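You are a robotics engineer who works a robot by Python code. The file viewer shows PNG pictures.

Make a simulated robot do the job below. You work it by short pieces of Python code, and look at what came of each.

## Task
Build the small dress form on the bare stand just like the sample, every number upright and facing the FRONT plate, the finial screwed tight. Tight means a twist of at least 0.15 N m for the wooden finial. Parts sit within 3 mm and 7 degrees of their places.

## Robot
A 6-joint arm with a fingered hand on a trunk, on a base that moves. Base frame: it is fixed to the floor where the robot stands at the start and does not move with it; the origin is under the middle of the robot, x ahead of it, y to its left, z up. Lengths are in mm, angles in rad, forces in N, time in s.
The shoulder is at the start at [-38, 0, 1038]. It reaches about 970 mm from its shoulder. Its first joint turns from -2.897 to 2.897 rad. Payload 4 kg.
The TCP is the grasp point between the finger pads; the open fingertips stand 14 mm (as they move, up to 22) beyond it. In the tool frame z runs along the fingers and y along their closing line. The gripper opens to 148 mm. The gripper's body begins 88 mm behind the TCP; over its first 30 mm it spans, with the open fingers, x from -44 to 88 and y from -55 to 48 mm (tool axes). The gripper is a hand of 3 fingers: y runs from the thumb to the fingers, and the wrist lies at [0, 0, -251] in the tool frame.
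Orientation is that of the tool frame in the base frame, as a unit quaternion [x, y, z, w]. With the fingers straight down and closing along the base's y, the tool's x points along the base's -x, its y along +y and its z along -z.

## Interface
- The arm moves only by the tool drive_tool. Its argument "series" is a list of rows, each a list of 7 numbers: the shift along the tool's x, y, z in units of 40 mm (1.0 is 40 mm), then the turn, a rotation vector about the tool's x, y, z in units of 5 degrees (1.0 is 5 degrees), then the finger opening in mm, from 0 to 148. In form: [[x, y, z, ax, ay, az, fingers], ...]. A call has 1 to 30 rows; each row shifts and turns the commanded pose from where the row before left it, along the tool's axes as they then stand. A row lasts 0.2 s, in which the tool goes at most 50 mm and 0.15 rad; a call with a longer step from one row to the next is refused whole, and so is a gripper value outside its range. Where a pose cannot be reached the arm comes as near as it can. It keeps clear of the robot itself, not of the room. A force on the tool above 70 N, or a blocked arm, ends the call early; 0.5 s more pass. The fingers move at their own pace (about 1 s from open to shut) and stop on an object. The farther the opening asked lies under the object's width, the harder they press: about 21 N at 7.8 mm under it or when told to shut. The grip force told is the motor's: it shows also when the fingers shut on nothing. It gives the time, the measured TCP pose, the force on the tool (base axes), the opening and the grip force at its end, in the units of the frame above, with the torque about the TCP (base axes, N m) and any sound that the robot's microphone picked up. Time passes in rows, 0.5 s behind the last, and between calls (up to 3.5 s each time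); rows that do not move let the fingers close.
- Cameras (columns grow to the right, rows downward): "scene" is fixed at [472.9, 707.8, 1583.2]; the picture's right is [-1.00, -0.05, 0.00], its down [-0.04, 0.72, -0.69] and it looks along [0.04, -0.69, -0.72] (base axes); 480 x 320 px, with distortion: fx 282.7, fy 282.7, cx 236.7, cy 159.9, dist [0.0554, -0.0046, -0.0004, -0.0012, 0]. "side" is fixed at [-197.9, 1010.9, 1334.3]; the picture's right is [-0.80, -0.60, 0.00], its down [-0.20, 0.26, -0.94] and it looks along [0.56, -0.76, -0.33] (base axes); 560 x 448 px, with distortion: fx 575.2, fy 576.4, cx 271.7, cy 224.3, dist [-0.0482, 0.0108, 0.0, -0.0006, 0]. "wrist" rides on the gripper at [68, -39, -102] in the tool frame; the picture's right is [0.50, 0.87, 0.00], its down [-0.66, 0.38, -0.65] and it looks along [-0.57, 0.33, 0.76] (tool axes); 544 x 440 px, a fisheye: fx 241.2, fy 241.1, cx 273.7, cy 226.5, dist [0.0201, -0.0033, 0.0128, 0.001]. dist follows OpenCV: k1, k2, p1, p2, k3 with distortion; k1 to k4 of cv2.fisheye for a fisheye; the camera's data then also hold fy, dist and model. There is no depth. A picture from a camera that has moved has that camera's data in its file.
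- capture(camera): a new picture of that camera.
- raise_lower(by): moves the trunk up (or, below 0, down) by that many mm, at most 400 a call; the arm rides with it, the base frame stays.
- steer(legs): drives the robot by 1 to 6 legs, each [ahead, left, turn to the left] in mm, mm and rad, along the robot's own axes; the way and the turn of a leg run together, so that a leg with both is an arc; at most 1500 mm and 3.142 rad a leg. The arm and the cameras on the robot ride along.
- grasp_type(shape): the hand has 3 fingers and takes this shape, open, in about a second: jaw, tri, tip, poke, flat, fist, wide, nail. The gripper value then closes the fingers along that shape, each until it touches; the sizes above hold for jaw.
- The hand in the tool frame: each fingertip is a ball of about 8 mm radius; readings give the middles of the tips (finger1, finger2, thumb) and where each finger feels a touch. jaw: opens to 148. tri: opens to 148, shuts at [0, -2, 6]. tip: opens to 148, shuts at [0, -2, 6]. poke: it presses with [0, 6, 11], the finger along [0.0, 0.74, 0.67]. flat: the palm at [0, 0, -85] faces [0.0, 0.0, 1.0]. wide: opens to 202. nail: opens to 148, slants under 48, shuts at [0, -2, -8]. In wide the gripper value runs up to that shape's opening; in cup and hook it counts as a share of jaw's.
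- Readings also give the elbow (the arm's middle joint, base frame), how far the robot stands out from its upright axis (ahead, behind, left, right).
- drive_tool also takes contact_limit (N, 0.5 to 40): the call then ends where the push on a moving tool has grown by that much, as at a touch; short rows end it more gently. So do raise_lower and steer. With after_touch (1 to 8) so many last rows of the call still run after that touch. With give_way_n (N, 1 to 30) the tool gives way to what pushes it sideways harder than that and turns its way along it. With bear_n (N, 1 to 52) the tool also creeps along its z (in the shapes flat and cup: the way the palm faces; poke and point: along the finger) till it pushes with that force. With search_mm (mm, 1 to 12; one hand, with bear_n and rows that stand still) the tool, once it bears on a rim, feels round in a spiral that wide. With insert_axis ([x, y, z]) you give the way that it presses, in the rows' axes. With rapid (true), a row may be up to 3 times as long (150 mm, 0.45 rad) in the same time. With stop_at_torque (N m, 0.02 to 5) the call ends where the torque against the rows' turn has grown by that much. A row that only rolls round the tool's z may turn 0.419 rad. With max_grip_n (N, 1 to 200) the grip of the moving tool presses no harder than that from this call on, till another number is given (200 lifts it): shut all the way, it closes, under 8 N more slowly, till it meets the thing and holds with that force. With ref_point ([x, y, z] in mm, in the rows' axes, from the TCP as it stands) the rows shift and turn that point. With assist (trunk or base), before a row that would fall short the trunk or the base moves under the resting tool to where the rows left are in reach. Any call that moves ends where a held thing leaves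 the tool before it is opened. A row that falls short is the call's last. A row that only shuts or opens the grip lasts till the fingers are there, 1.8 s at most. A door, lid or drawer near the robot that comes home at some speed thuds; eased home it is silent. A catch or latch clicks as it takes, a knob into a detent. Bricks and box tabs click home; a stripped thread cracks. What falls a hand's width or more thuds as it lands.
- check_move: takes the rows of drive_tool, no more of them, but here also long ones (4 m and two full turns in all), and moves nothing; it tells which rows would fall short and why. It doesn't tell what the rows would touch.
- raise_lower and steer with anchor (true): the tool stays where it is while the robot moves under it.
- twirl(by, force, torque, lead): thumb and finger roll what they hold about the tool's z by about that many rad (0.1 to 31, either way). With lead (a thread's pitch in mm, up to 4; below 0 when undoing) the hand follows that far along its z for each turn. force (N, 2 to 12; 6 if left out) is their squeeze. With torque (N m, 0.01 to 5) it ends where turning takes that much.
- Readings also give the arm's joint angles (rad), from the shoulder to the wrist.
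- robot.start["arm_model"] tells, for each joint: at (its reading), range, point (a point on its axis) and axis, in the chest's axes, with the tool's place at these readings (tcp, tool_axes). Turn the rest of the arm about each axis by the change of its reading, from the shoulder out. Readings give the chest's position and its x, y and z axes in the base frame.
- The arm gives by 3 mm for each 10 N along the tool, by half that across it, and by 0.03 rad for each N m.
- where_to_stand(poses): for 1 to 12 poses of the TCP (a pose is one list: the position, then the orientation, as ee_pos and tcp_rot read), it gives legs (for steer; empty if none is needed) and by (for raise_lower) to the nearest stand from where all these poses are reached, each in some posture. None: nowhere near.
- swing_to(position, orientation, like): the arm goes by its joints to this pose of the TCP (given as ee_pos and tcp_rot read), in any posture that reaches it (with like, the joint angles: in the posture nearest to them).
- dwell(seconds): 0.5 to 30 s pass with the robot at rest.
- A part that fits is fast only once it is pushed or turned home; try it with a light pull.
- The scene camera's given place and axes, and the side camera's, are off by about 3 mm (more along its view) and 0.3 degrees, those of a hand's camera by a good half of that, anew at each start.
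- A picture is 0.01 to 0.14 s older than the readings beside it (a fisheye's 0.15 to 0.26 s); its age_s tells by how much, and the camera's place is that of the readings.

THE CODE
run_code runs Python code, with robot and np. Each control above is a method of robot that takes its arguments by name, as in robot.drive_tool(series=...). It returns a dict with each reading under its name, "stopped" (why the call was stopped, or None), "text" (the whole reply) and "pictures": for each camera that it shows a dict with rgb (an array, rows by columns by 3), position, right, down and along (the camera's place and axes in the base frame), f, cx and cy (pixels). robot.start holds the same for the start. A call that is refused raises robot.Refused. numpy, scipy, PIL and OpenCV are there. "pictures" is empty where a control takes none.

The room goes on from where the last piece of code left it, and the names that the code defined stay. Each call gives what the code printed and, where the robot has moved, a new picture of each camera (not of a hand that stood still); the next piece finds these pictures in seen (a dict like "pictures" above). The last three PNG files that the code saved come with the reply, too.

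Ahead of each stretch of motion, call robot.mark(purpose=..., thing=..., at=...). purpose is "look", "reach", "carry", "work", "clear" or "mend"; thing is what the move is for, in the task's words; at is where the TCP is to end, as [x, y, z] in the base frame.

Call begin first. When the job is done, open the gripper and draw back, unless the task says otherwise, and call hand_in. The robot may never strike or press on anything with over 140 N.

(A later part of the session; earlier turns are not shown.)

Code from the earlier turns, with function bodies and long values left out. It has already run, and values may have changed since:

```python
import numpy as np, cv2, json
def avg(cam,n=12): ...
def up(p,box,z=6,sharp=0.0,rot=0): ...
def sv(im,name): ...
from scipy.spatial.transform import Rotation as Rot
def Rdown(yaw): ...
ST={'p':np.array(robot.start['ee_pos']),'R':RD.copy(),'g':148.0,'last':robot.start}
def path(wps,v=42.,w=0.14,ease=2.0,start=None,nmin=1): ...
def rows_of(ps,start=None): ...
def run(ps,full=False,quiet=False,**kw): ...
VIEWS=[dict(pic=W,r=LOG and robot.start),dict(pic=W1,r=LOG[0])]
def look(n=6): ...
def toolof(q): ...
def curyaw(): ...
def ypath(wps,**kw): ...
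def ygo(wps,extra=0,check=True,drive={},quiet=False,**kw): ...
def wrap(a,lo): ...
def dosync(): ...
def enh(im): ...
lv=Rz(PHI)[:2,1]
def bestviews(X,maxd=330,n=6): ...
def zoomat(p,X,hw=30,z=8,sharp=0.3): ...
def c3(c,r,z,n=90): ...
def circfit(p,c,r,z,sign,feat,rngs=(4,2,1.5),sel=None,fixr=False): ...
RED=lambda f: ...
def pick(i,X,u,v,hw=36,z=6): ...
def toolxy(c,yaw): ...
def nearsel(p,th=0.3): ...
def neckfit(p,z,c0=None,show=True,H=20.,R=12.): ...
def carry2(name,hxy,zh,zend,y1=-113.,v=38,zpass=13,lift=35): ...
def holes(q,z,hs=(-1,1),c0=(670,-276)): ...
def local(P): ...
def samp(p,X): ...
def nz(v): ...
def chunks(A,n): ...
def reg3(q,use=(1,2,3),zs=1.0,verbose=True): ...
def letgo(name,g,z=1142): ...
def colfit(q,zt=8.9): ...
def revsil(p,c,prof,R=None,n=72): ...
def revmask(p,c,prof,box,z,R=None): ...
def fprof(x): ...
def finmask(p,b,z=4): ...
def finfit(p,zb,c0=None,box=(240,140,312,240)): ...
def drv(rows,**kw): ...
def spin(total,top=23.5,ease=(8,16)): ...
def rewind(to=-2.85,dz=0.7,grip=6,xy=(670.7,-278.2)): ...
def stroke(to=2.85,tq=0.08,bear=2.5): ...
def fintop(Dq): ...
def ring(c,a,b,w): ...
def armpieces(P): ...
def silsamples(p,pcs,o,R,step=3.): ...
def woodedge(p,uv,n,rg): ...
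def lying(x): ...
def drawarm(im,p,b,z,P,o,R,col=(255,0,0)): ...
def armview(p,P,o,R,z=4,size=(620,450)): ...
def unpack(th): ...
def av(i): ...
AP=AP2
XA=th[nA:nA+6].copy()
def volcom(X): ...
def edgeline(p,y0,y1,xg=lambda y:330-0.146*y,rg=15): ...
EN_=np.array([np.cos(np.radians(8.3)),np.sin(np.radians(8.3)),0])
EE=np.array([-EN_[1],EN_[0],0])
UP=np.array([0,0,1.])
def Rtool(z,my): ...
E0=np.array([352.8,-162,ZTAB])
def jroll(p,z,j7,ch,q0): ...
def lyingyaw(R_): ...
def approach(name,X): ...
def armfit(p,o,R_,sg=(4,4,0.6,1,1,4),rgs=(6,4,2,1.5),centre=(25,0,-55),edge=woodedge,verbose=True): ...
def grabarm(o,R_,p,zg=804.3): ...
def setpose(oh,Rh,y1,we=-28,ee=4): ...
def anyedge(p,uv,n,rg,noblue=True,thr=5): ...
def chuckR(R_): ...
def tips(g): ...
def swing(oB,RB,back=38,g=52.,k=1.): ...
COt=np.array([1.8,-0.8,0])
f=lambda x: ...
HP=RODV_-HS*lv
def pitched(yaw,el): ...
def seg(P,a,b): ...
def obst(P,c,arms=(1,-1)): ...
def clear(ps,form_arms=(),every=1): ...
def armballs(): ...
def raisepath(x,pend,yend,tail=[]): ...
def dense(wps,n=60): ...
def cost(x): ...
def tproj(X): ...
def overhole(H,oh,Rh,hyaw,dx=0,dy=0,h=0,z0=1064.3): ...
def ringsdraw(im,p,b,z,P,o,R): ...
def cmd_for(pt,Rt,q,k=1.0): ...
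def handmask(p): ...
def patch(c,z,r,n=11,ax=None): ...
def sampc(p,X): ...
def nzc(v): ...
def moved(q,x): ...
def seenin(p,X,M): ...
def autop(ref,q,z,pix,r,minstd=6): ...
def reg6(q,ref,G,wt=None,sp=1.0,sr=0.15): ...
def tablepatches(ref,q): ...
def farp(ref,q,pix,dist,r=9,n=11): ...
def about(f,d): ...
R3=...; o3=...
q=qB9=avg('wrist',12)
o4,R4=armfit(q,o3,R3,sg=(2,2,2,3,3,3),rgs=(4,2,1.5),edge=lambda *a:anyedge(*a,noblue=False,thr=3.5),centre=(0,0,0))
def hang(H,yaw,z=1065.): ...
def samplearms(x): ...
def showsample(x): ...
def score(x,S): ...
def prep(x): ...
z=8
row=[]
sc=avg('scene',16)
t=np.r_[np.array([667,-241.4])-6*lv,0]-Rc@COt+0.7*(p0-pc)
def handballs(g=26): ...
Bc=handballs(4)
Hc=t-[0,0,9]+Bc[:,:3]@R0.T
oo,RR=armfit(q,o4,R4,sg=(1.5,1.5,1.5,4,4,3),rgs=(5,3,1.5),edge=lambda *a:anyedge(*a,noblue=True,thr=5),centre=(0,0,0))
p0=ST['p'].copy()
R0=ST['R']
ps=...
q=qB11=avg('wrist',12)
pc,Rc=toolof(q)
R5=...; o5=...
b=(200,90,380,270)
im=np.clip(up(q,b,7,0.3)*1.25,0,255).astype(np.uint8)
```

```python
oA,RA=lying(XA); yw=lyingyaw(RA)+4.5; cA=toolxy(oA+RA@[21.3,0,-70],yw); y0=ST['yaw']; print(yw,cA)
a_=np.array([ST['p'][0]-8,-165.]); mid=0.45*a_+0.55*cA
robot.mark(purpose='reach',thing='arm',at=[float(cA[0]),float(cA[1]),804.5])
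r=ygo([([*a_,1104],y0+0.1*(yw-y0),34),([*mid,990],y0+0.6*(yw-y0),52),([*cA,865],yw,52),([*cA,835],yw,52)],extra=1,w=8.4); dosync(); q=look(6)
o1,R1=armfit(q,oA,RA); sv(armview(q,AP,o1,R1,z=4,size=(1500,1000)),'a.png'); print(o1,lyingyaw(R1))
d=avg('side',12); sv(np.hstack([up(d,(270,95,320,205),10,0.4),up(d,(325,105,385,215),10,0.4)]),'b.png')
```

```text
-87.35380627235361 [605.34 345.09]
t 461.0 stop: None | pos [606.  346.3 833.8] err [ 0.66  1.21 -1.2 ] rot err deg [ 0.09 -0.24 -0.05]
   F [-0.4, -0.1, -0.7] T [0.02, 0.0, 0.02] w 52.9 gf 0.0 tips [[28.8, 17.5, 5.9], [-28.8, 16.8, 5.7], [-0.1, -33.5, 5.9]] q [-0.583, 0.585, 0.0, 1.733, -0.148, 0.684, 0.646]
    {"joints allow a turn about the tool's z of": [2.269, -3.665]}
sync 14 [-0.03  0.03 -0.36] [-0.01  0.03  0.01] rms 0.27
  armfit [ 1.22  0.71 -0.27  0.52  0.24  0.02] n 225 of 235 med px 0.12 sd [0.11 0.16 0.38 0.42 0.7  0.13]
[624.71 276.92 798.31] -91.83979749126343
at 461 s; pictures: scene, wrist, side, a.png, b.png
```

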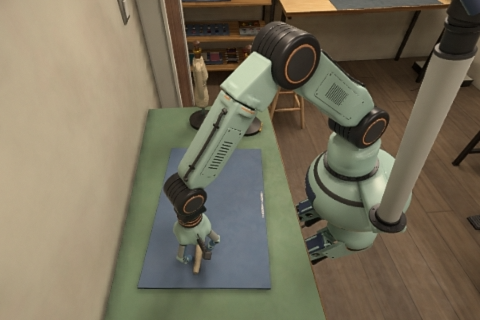

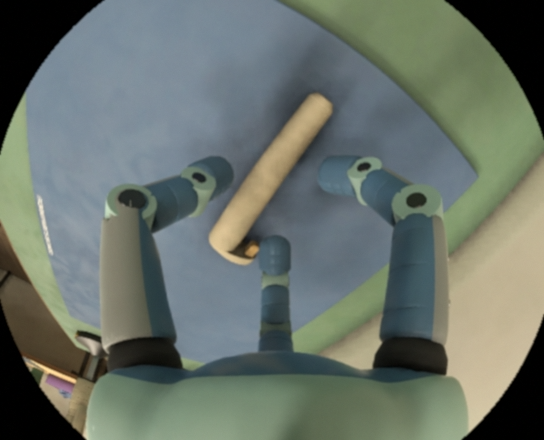

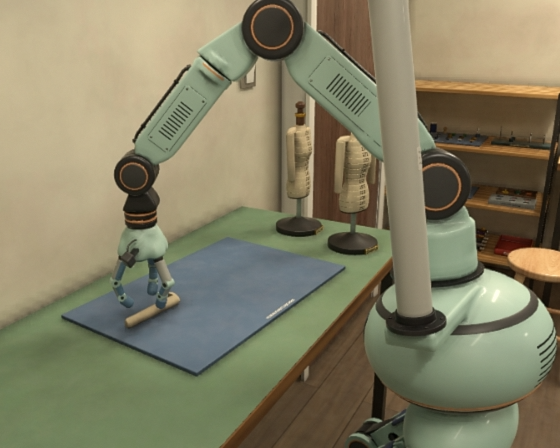

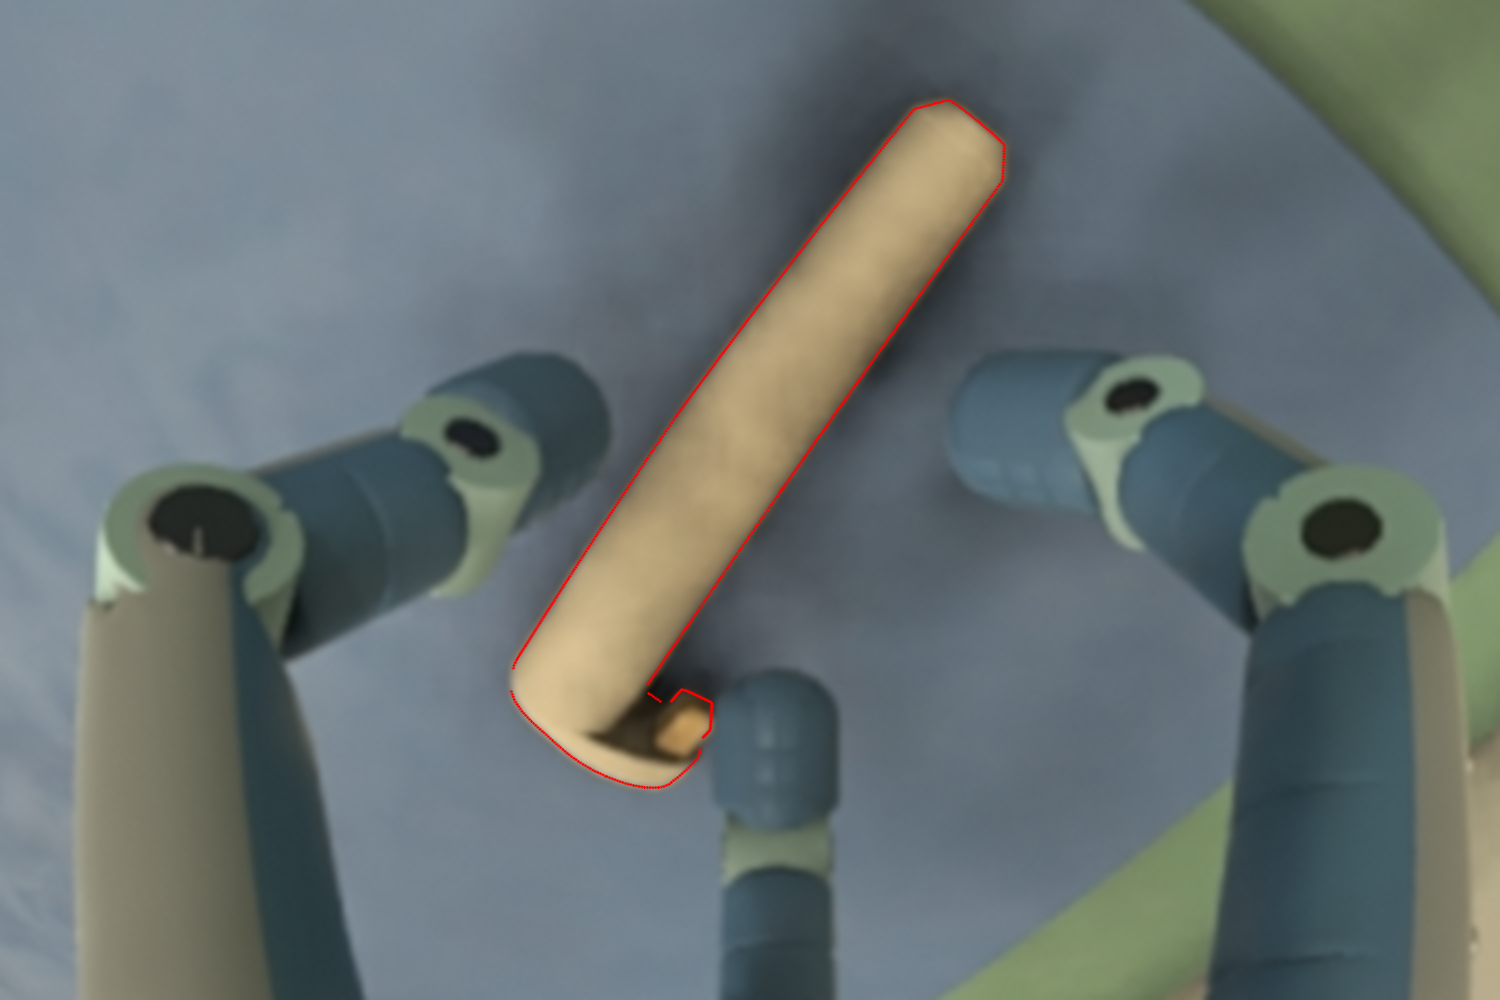

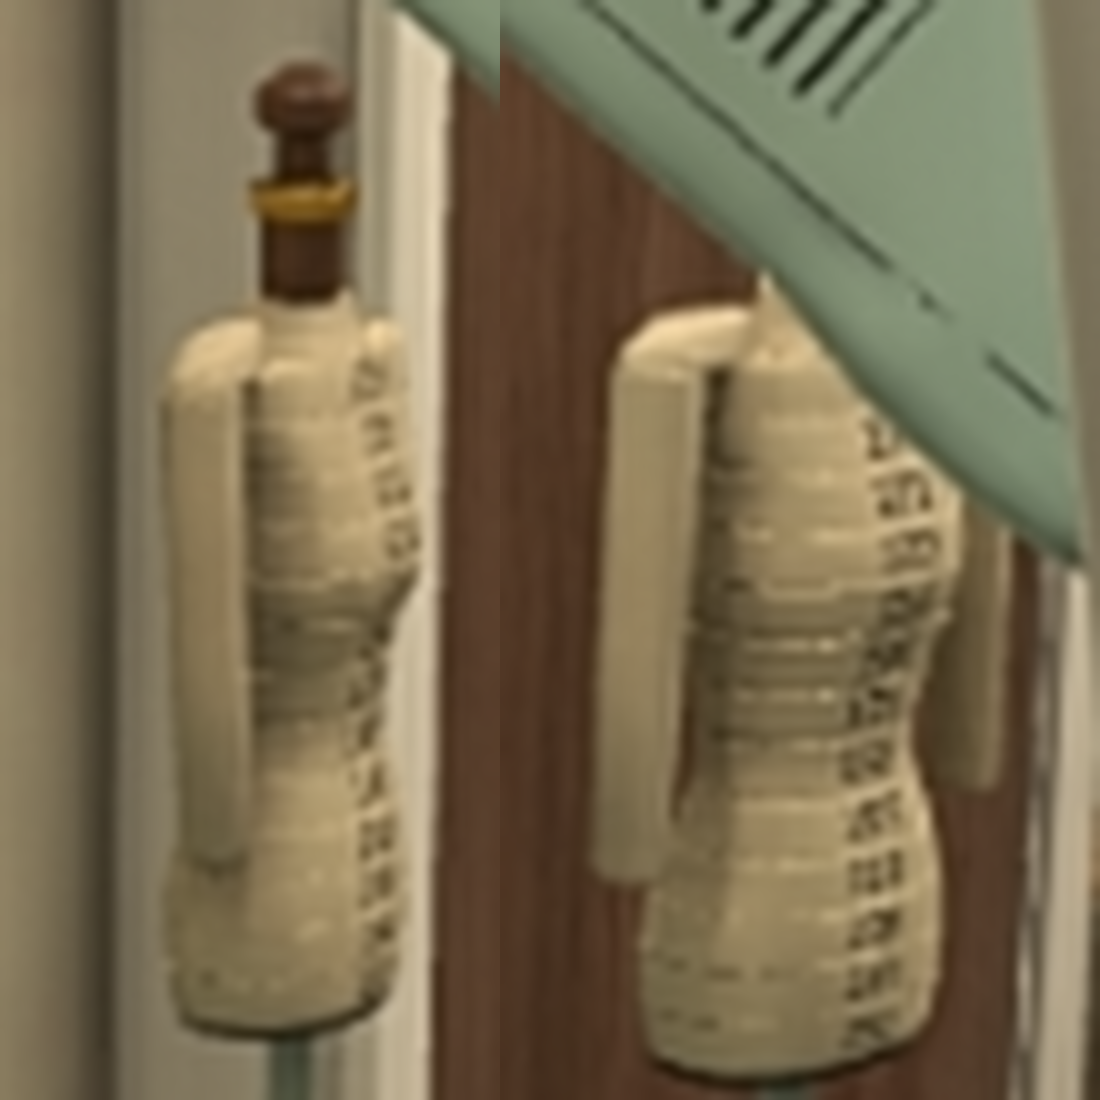

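```python
oh,Rh=grabarm(o1,R1,q); print(oh,Rh)
```

```text
-87.33979749126343 [605.93 345.27]
t 465.2 stop: None | pos [605.2 344.8 804.5] err [-0.73 -0.47  0.2 ] rot err deg [ 0.09 -0.24 -0.07]
   F [-0.1, -0.5, -0.1] T [-0.01, 0.0, 0.0] w 30.5 gf 5.3 tips [[15.4, 10.0, 4.8], [-14.2, 10.9, 2.3], [-0.3, -22.9, 5.5]] q [-0.576, 0.641, 0.0, 1.731, -0.159, 0.63, 0.653]
    {'mean force': [0.08, 0.02, -0.04], 'touch': [[15.3, 4.2, 3.2], [-13.8, 4.2, 2.8], [-0.2, -15.6, 3.8]], "joints allow a turn about the tool's z of": [2.269, -3.665]}
sync 14 [0.   0.17 0.42] [-0.01 -0.07  0.01] rms 0.26
  armfit [-0.15 -1.44  2.66 -0.4   0.47  0.79] n 228 of 265 med px 0.29 sd [0.12 0.12 0.35 0.41 1.36 0.14]
[-68.77  16.11   2.97] [[ 0.06  0.01 -1.  ]
 [-1.   -0.02 -0.06]
 [-0.02  1.    0.  ]]
at 465 s; pictures: scene, wrist, side, a.png
```

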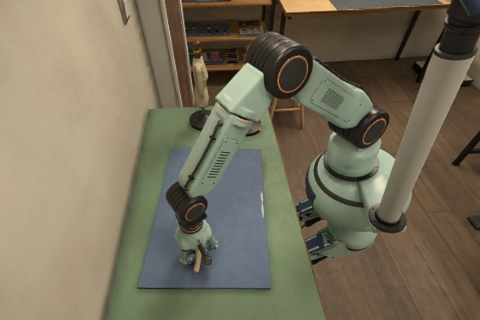

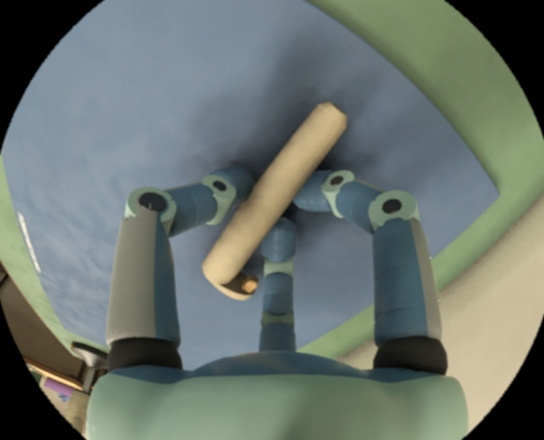

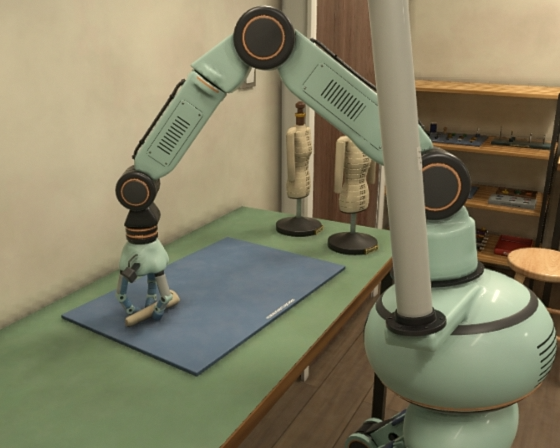

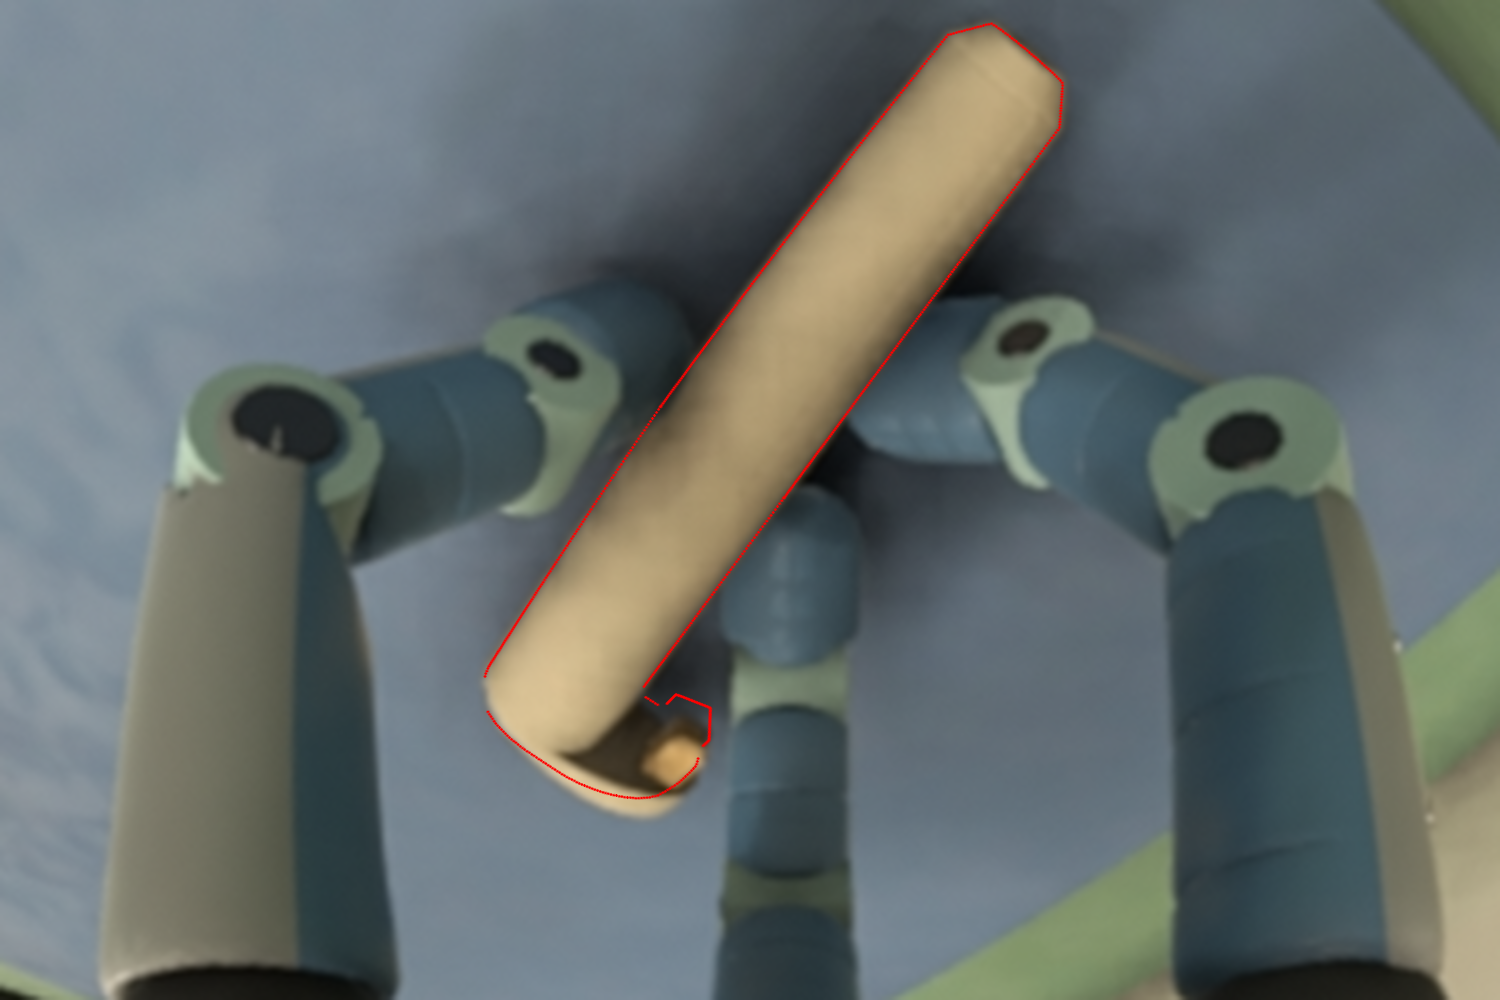

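```python
q=VIEWS[-1]['pic']; pc,Rc=toolof(q); o2,R2=pc+Rc@oh,Rc@Rh
for roll in (-20,-10,10,20):
    Rr=R2@Rot.from_euler('z',roll,degrees=True).as_matrix(); oo=o2+R2@[25,0,0]-Rr@[25,0,0]
    oo,RR=armfit(q,oo,Rr,sg=(4,4,4,4,12,4),rgs=(6,4,2,1.5)); print(roll,Rc.T@(oo+RR@[26,0,-70]-pc),(Rc.T@RR).round(2).tolist())
    if roll==20 or roll==-20: sv(armview(q,AP,oo,RR,z=4,size=(1100,1000)),'a.png' if roll<0 else 'b.png')
```

```text
armfit [ -0.53   0.08   1.59   1.42 -31.83  -0.23] n 247 of 265 med px 0.22 sd [0.13 0.14 0.36 0.47 0.87 0.07]
-20 [ 2.86 -5.93  0.35] [[0.06, 0.03, -1.0], [-0.98, 0.19, -0.06], [0.19, 0.98, 0.04]]
  armfit [ -0.38   0.01   1.28   1.38 -21.94   0.01] n 249 of 266 med px 0.29 sd [0.13 0.14 0.37 0.4  0.95 0.08]
-10 [ 2.79 -5.78  0.72] [[0.06, 0.02, -1.0], [-0.98, 0.19, -0.06], [0.19, 0.98, 0.03]]
  armfit [-0.38 -0.02  1.29  1.75 -2.07  0.44] n 249 of 265 med px 0.29 sd [0.12 0.14 0.36 0.38 0.94 0.12]
10 [ 2.76 -5.78  0.7 ] [[0.06, 0.02, -1.0], [-0.98, 0.2, -0.06], [0.19, 0.98, 0.04]]
  armfit [-0.38 -0.05  1.27  1.93  7.74  0.65] n 249 of 263 med px 0.28 sd [0.12 0.14 0.36 0.37 0.95 0.15]
20 [ 2.73 -5.78  0.71] [[0.06, 0.02, -1.0], [-0.98, 0.2, -0.06], [0.2, 0.98, 0.04]]
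at 465 s; pictures: a.png, b.png
```

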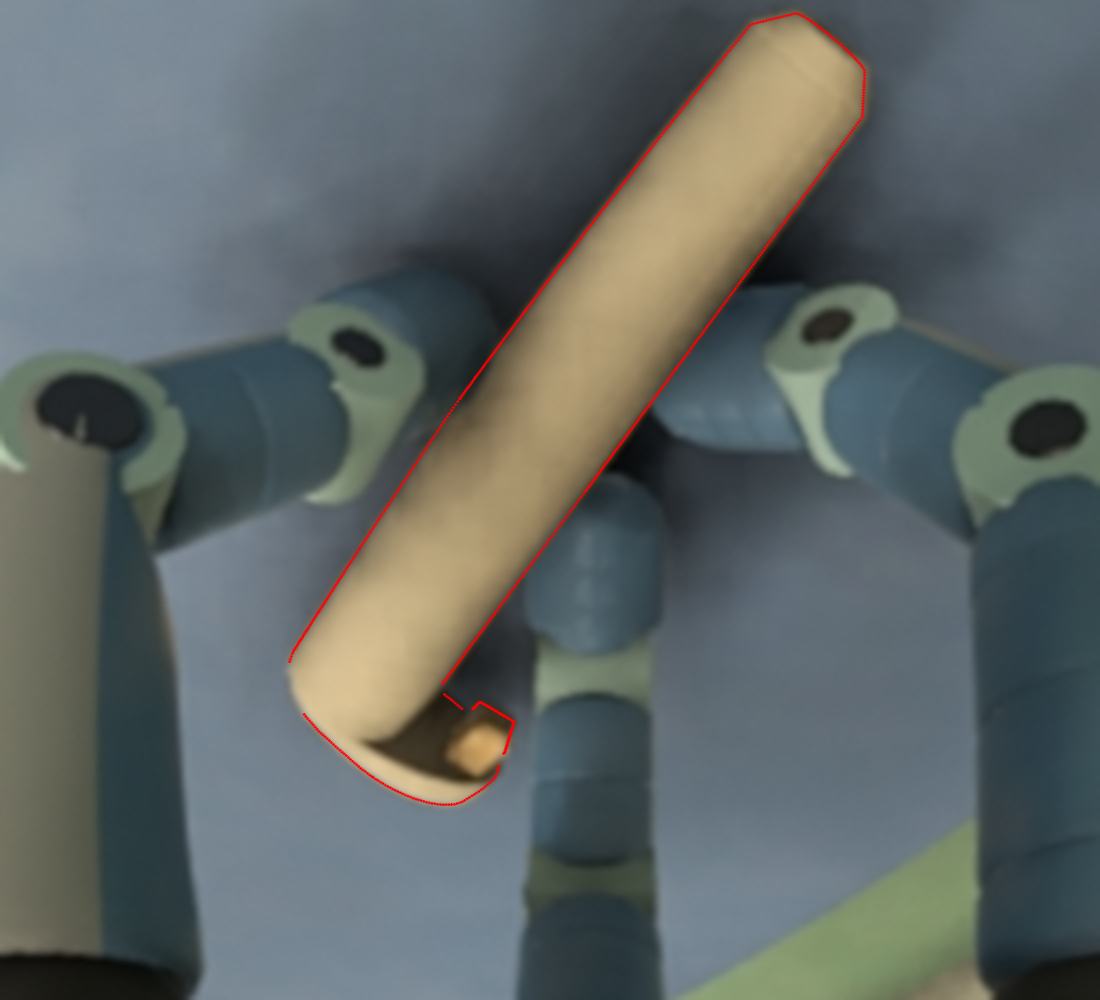

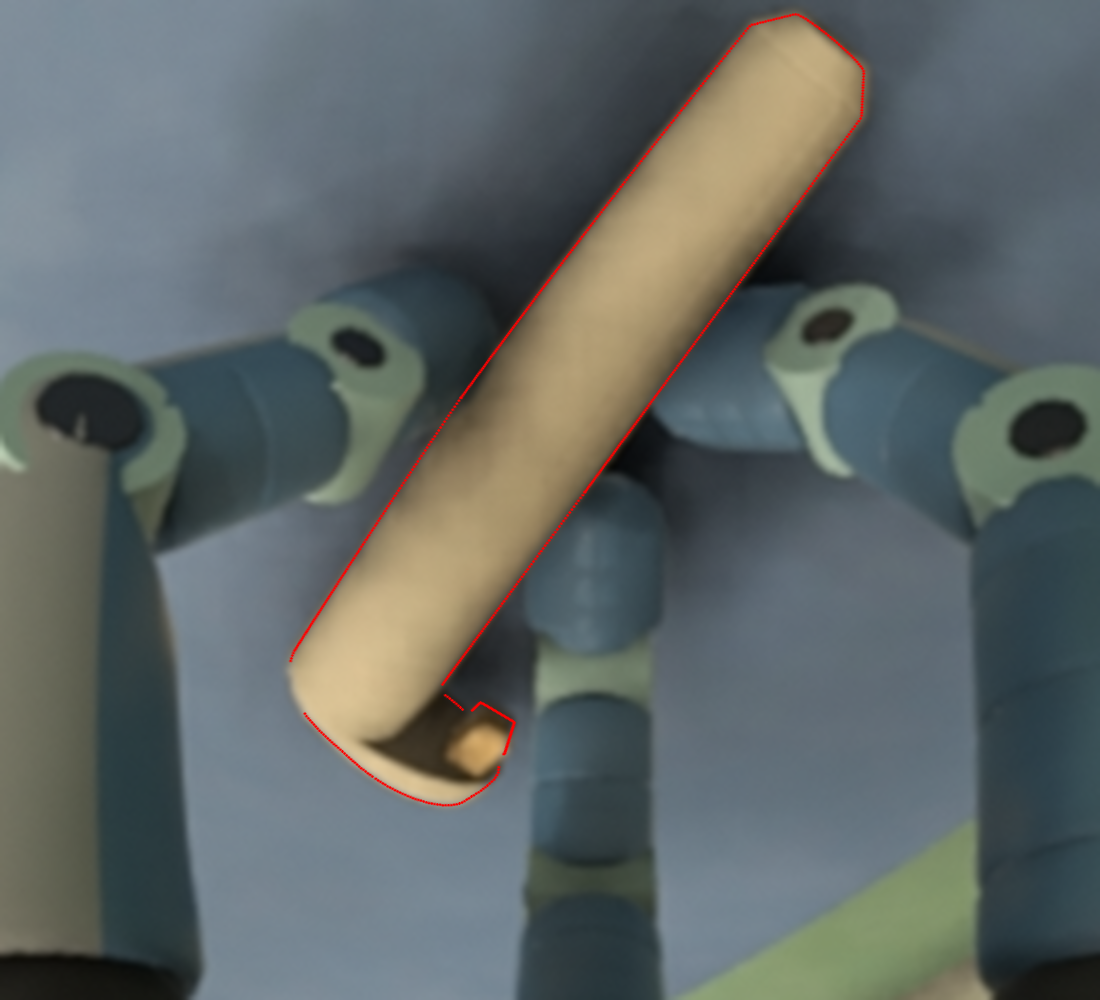

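```python
q=avg('wrist',6); oo,RR=armfit(q,oo,RR,sg=(2,2,2,3,6,3),rgs=(3,2,1.5)); pc,Rc=toolof(q); oh,Rh=Rc.T@(oo-pc),Rc.T@RR; print(oh+Rh@[26,0,-70])
Ra=Rdown(-168)@Rh; y1=-168+(-171.7-np.degrees(np.arctan2(Ra[1,2],Ra[0,2]))); t=setpose(oh,Rh,y1); print(y1,t)
p0=ST['p'].copy(); y0=ST['yaw']
robot.mark(purpose='carry',thing='arm',at=[float(t[0]),float(t[1]),797.])
ps,y=ypath([([p0[0],p0[1],p0[2]+12],None,20)],v=6); ST['p']=ps[-1][0]
ps2,y=ypath([([p0[0]-6,p0[1]-25,824],y0-3,20),([535,110,826],y0+0.5*(y1-y0),20),([458,-65,826],y0+0.9*(y1-y0),20),([t[0],t[1]+6,820],y1,20),([t[0],t[1],810],y1,20)],v=32,w=6)
ST['p']=p0; ps=ps+ps2+[ps2[-1]]; print(len(ps)); tx=robot.check_move(series=rows_of(ps[:30]))['text']; assert 'every row is in reach' in tx,tx
r=run(ps); ST['yaw']=y if not r['stopped'] else wrap(curyaw(),-290); dosync(); q=look(6); pc,Rc=toolof(q)
oo,RR=armfit(q,pc+Rc@oh,Rc@Rh,sg=(3,3,3,10,4,3),rgs=(6,4,2,1.5),edge=anyedge); print(Rc.T@(oo+RR@[26,0,-70]-pc),Rc.T@RR,'edge at w',-(E0-oo-25*RR[:,0])@EN_)
sv(armview(q,AP,oo,RR,z=4,size=(1500,1100)),'a.png')
```

```text
armfit [-0.03  0.02  0.09  0.02  0.39  0.03] n 250 of 264 med px 0.29 sd [0.12 0.14 0.36 0.38 0.94 0.13]
[ 2.75 -5.82  0.6 ]
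-168.48553257858072 [ 392.09 -157.26]
24
t 470.2 stop: None | pos [ 394.  -156.3  809.5] err [ 1.91  0.96 -0.5 ] rot err deg [0.1  0.13 0.31]
   F [0.4, -0.8, -0.3] T [-0.01, -0.02, -0.01] w 29.4 gf 6.5 tips [[14.5, 10.5, 3.8], [-13.1, 9.2, 3.8], [-0.3, -22.9, 5.5]] q [0.764, 0.351, 0.0, 2.452, 0.494, 0.25, 0.131]
    {'touch': [[14.7, 4.1, 2.7], [-14.2, 4.0, 2.9], [-0.8, -16.1, 4.1]], "joints allow a turn about the tool's z of": [2.793, -3.142]}
sync 14 [-0.29  0.04 -0.16] [ 0.05  0.01 -0.04] rms 0.25
  armfit [-0.83  0.16 -0.46 -0.33 -1.54 -0.31] n 154 of 260 med px 0.13 sd [0.15 0.15 0.39 1.19 0.52 0.15]
[ 1.96 -6.06  0.69] [[ 0.07  0.05 -1.  ]
 [-0.98  0.2  -0.06]
 [ 0.2   0.98  0.06]] edge at w -27.997305722852936
at 470 s; pictures: scene, wrist, side, a.png
```

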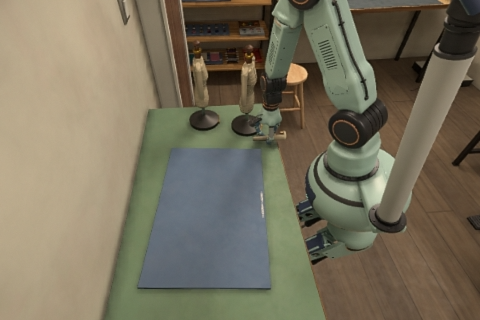

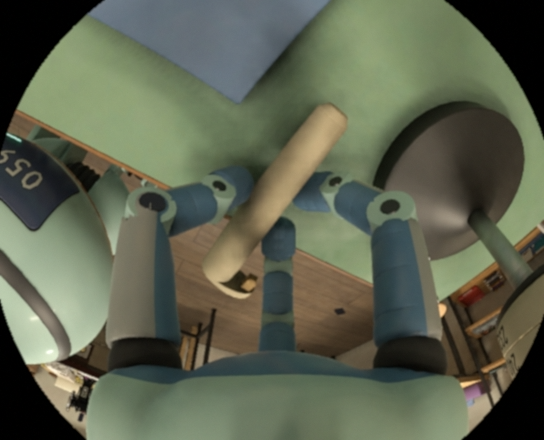

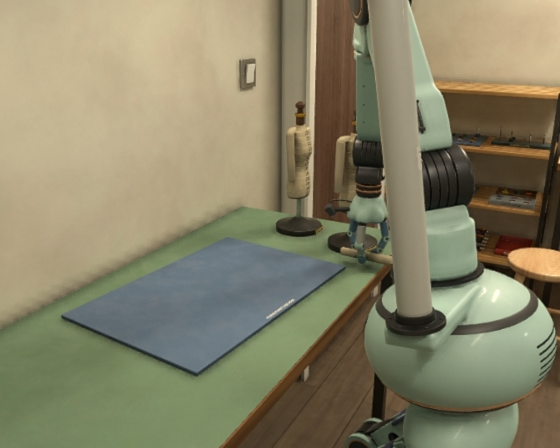

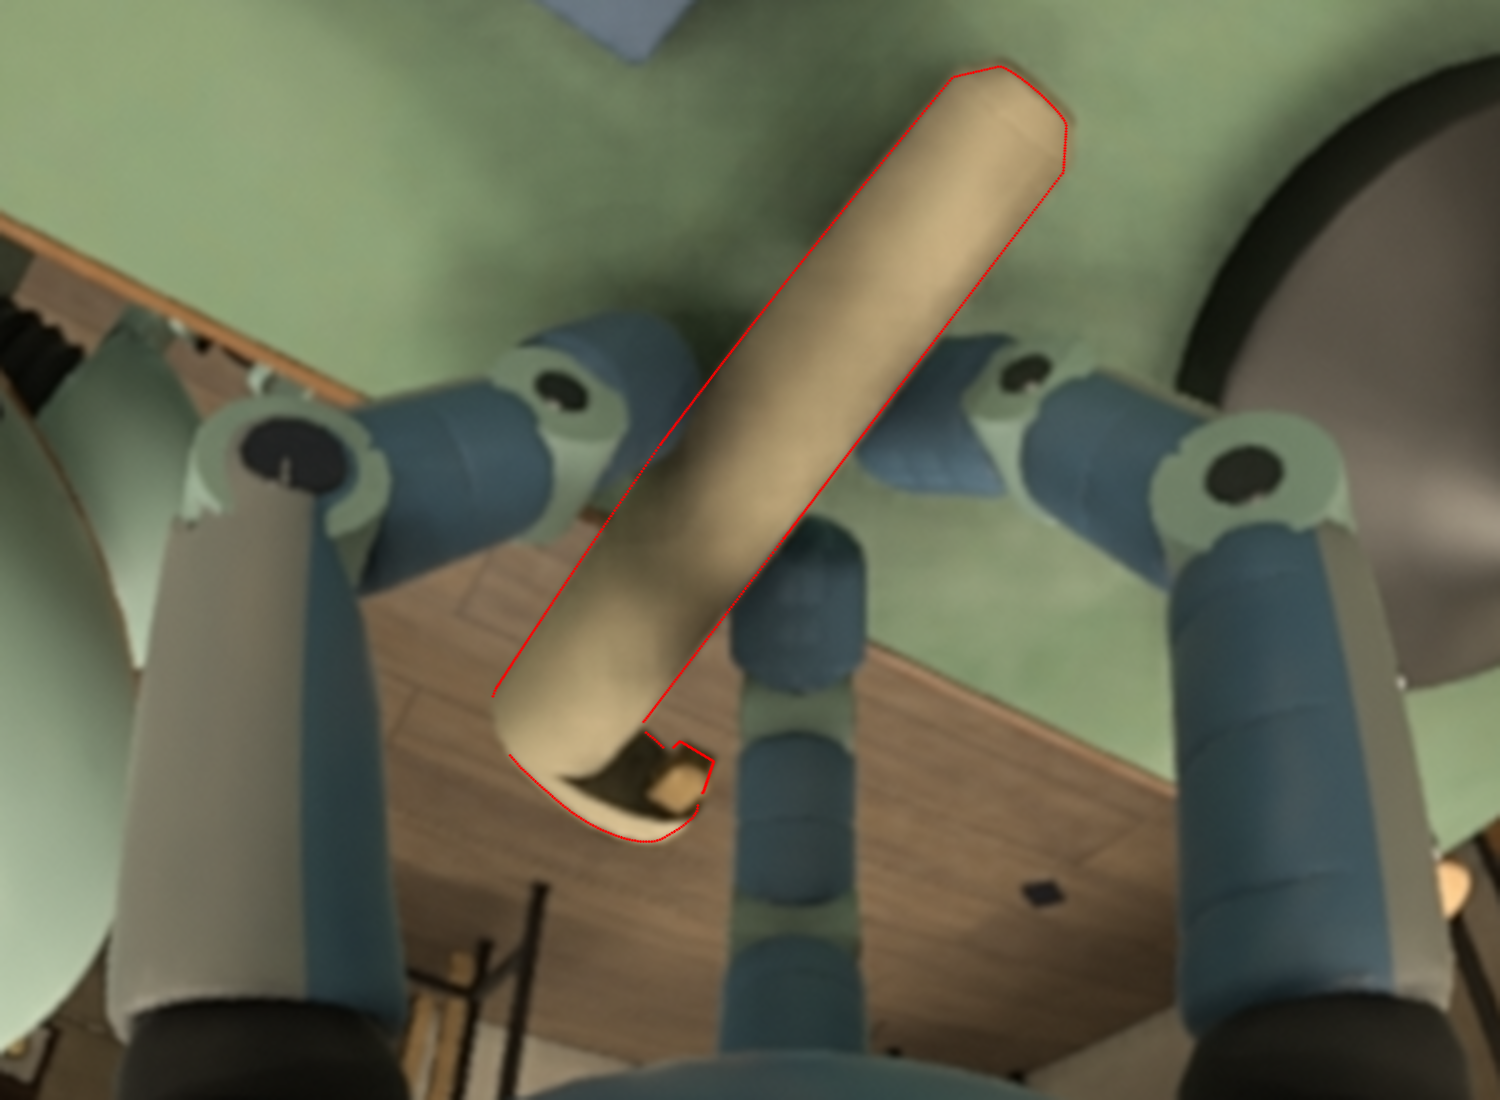

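```python
zs=[806,802,799.5]+list(np.arange(798.3,793,-1.2))
r=run([(np.r_[ST['p'][:2],z],ST['R'],20.) for z in zs],contact_limit=1.8); dosync()
robot.mark(purpose='clear',thing='arm',at=[float(x) for x in ST['p']])
p=ST['p']+[0,0,0.6]
r=run([(p,ST['R'],float(g)) for g in (26,29,32,35,38,42,47,53,60,67,74,74,74)]); dosync(); q=qA1=look(6); pc,Rc=toolof(q)
Rf=np.stack([EE,-UP,-EN_],1); of=oo+RR@[26,0,-70]; of[2]=792.2; of=of-Rf@[26,0,-70]
oB,RB=armfit(q,of,Rf,sg=(4,4,1,15,1,4),rgs=(8,5,2,1.5),edge=anyedge); print(oB,RB,'edge at w',-(E0-oB-25*RB[:,0])@EN_)
sv(armview(q,AP,oB,RB,z=4,size=(1500,1100)),'a.png')
```

```text
t 472.5 stop: stopped in row 8: the force on the tool changed by as much as was asked; the commanded pose now lies on the row's line, as far along as the tool got | pos [ 391.8 -158.4  795.8] err [ 0.   -1.18  2.3 ] rot err deg [-0.07  0.22  0.34]
   F [0.2, -0.2, 0.7] T [0.04, 0.01, 0.02] w 29.3 gf 6.2 tips [[14.5, 10.5, 3.8], [-13.1, 9.2, 3.8], [-0.3, -22.9, 5.5]] q [0.761, 0.398, 0.0, 2.452, 0.599, 0.206, 0.026]
    {'touch': [[13.9, 3.7, 3.7], [-13.6, 3.6, 2.9], [0.4, -16.8, 4.7]], "joints allow a turn about the tool's z of": [2.967, -2.967], 'stopped in row 8': "the force on the tool changed by as much as was asked; the commanded pose now lies on the row's line, as far along as the tool got"}
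sync 14 [ 0.    1.19 -1.19] [-0.   -0.26 -0.33] rms 0.26
t 476.7 stop: None | pos [ 392.  -158.2  795.3] err [ 0.2  -0.99  0.09] rot err deg [0.02 0.14 0.33]
   F [0.3, -0.6, 0.0] T [-0.02, 0.03, 0.04] w 73.7 gf 0.1 tips [[38.2, 21.9, 6.3], [-38.7, 21.6, 5.8], [-0.6, -44.9, 6.0]] q [0.761, 0.394, 0.0, 2.454, 0.593, 0.208, 0.031]
    {'mean force': [-0.1, 0.07, 0.02], "joints allow a turn about the tool's z of": [2.967, -2.967]}
sync 14 [ 0.09 -0.01 -0.05] [0.02 0.09 0.01] rms 0.28
  armfit [-0.09  1.52 -1.35  0.66 -0.76  0.53] n 207 of 260 med px 0.1 sd [0.12 0.11 0.3  0.9  0.45 0.13]
[ 328.48 -187.57  789.8 ] [[-0.15  0.01 -0.99]
 [ 0.99  0.01 -0.15]
 [ 0.01 -1.   -0.01]] edge at w -27.982774709764243
at 477 s; pictures: scene, wrist, side, a.png
```

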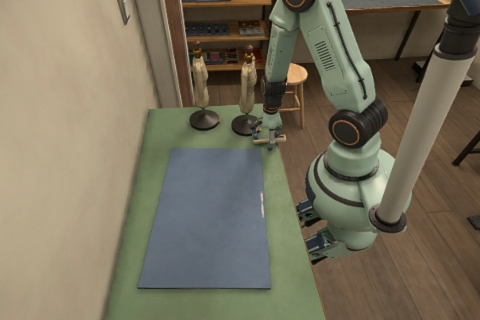

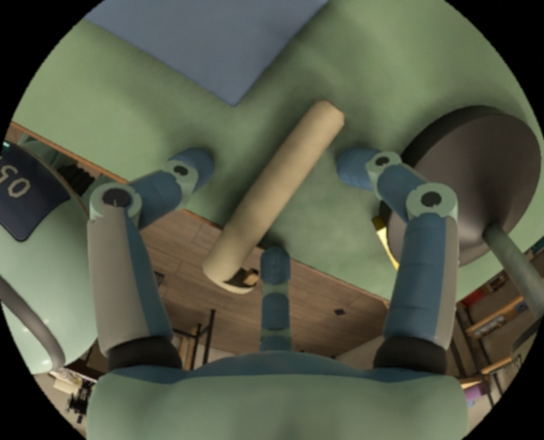

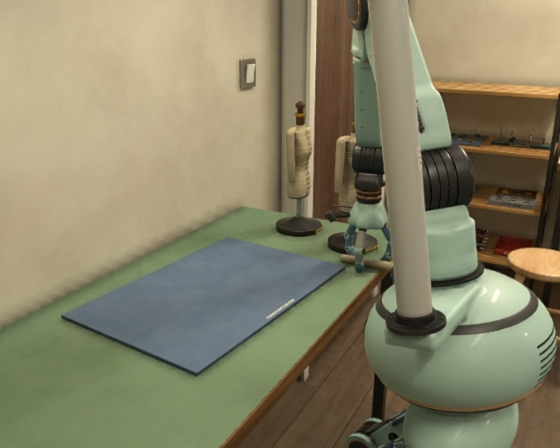

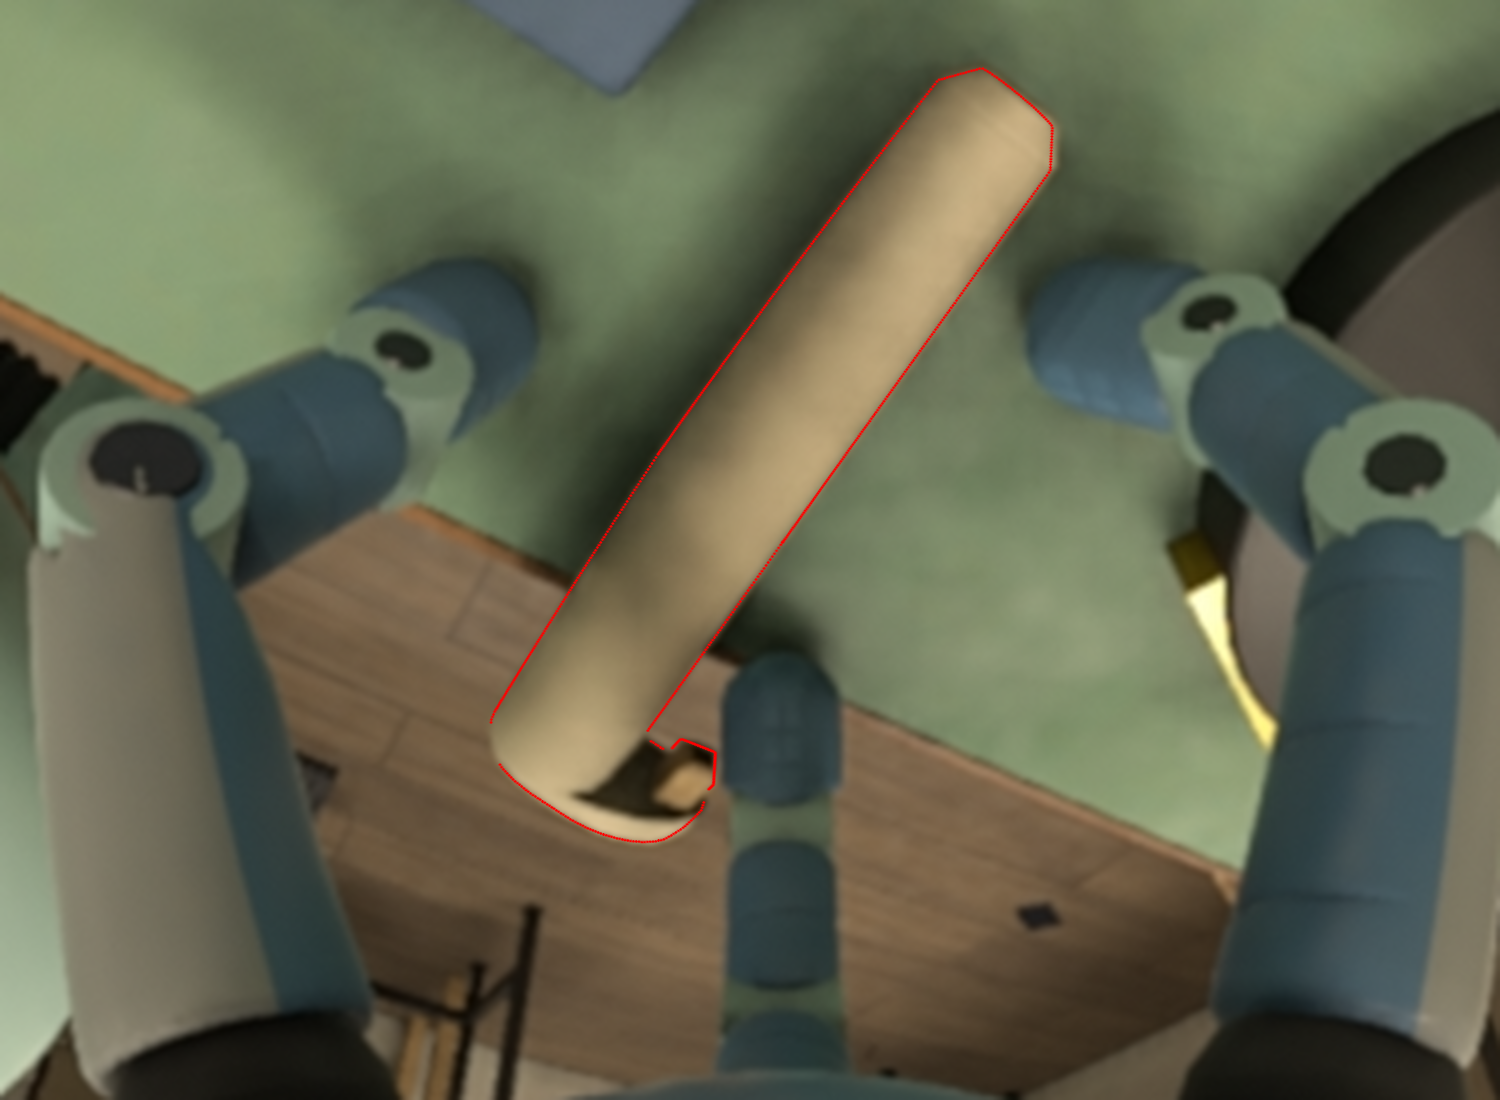

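```python
oB=oB+[0,0,1.0]
ps,pL,RL=swing(oB,RB); tx=robot.check_move(series=rows_of(ps[:30]))['text']; print(len(ps),tx); assert 'every row is in reach' in tx
robot.mark(purpose='reach',thing='arm',at=[float(x) for x in pL])
r=run(ps); dosync(); q=qA2=look(8); pc,Rc=toolof(q)
o2,R2=armfit(q,oB,RB,sg=(1.5,1.5,1.5,1.5,0.6,0.6),rgs=(3,2,1.5),edge=anyedge,centre=(25,0,-7))
sv(armview(q,AP,o2,R2,z=6,size=(1400,1100)),'a.png')
ot,Rt=Rc.T@(o2-pc),Rc.T@R2; print('axis in cam-tool',ot+Rt@[25,0,-7],Rt)
d=ot+Rt@[25,0,-7]-COt-[0,0,5.4]; pG=ST['p']+ST['R']@d; print(d,pG,pc,ST['p'])
```

```text
19 every row is in reach
fingertips at the last pose, as now bent (base frame): [[298.0, -189.0, 829.0], [298.0, -189.0, 753.0], [288.0, -123.0, 791.0]]
t 481.0 stop: None | pos [ 289.3 -168.3  791.5] err [0.62 0.15 0.36] rot err deg [-0.    0.   -0.06]
   F [1.3, -0.7, 0.8] T [0.0, -0.01, -0.04] w 51.4 gf 0.1 tips [[28.6, 16.1, 5.2], [-28.9, 18.0, 5.5], [0.3, -34.3, 7.0]] q [1.845, 1.377, 0.0, 2.161, 1.114, 1.567, -1.955]
    {"joints allow a turn about the tool's z of": [4.712, -0.524]}
sync 14 [0.04 0.2  0.08] [-0.01 -0.08  0.04] rms 0.24
  armfit [-0.45 -1.7   0.69 -1.29  0.36 -0.15] n 114 of 117 med px 0.12 sd [0.7  0.25 0.43 0.74 0.31 0.2 ]
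axis in cam-tool [-0.57 -0.2  42.05] [[-0.01 -1.   -0.  ]
 [-1.    0.01 -0.  ]
 [ 0.    0.   -1.  ]]
[-2.37  0.6  36.65] [ 325.02 -163.2   788.9 ] [ 289.6  -170.14  792.36] [ 288.72 -168.25  791.23]
at 481 s; pictures: scene, wrist, side, a.png
```

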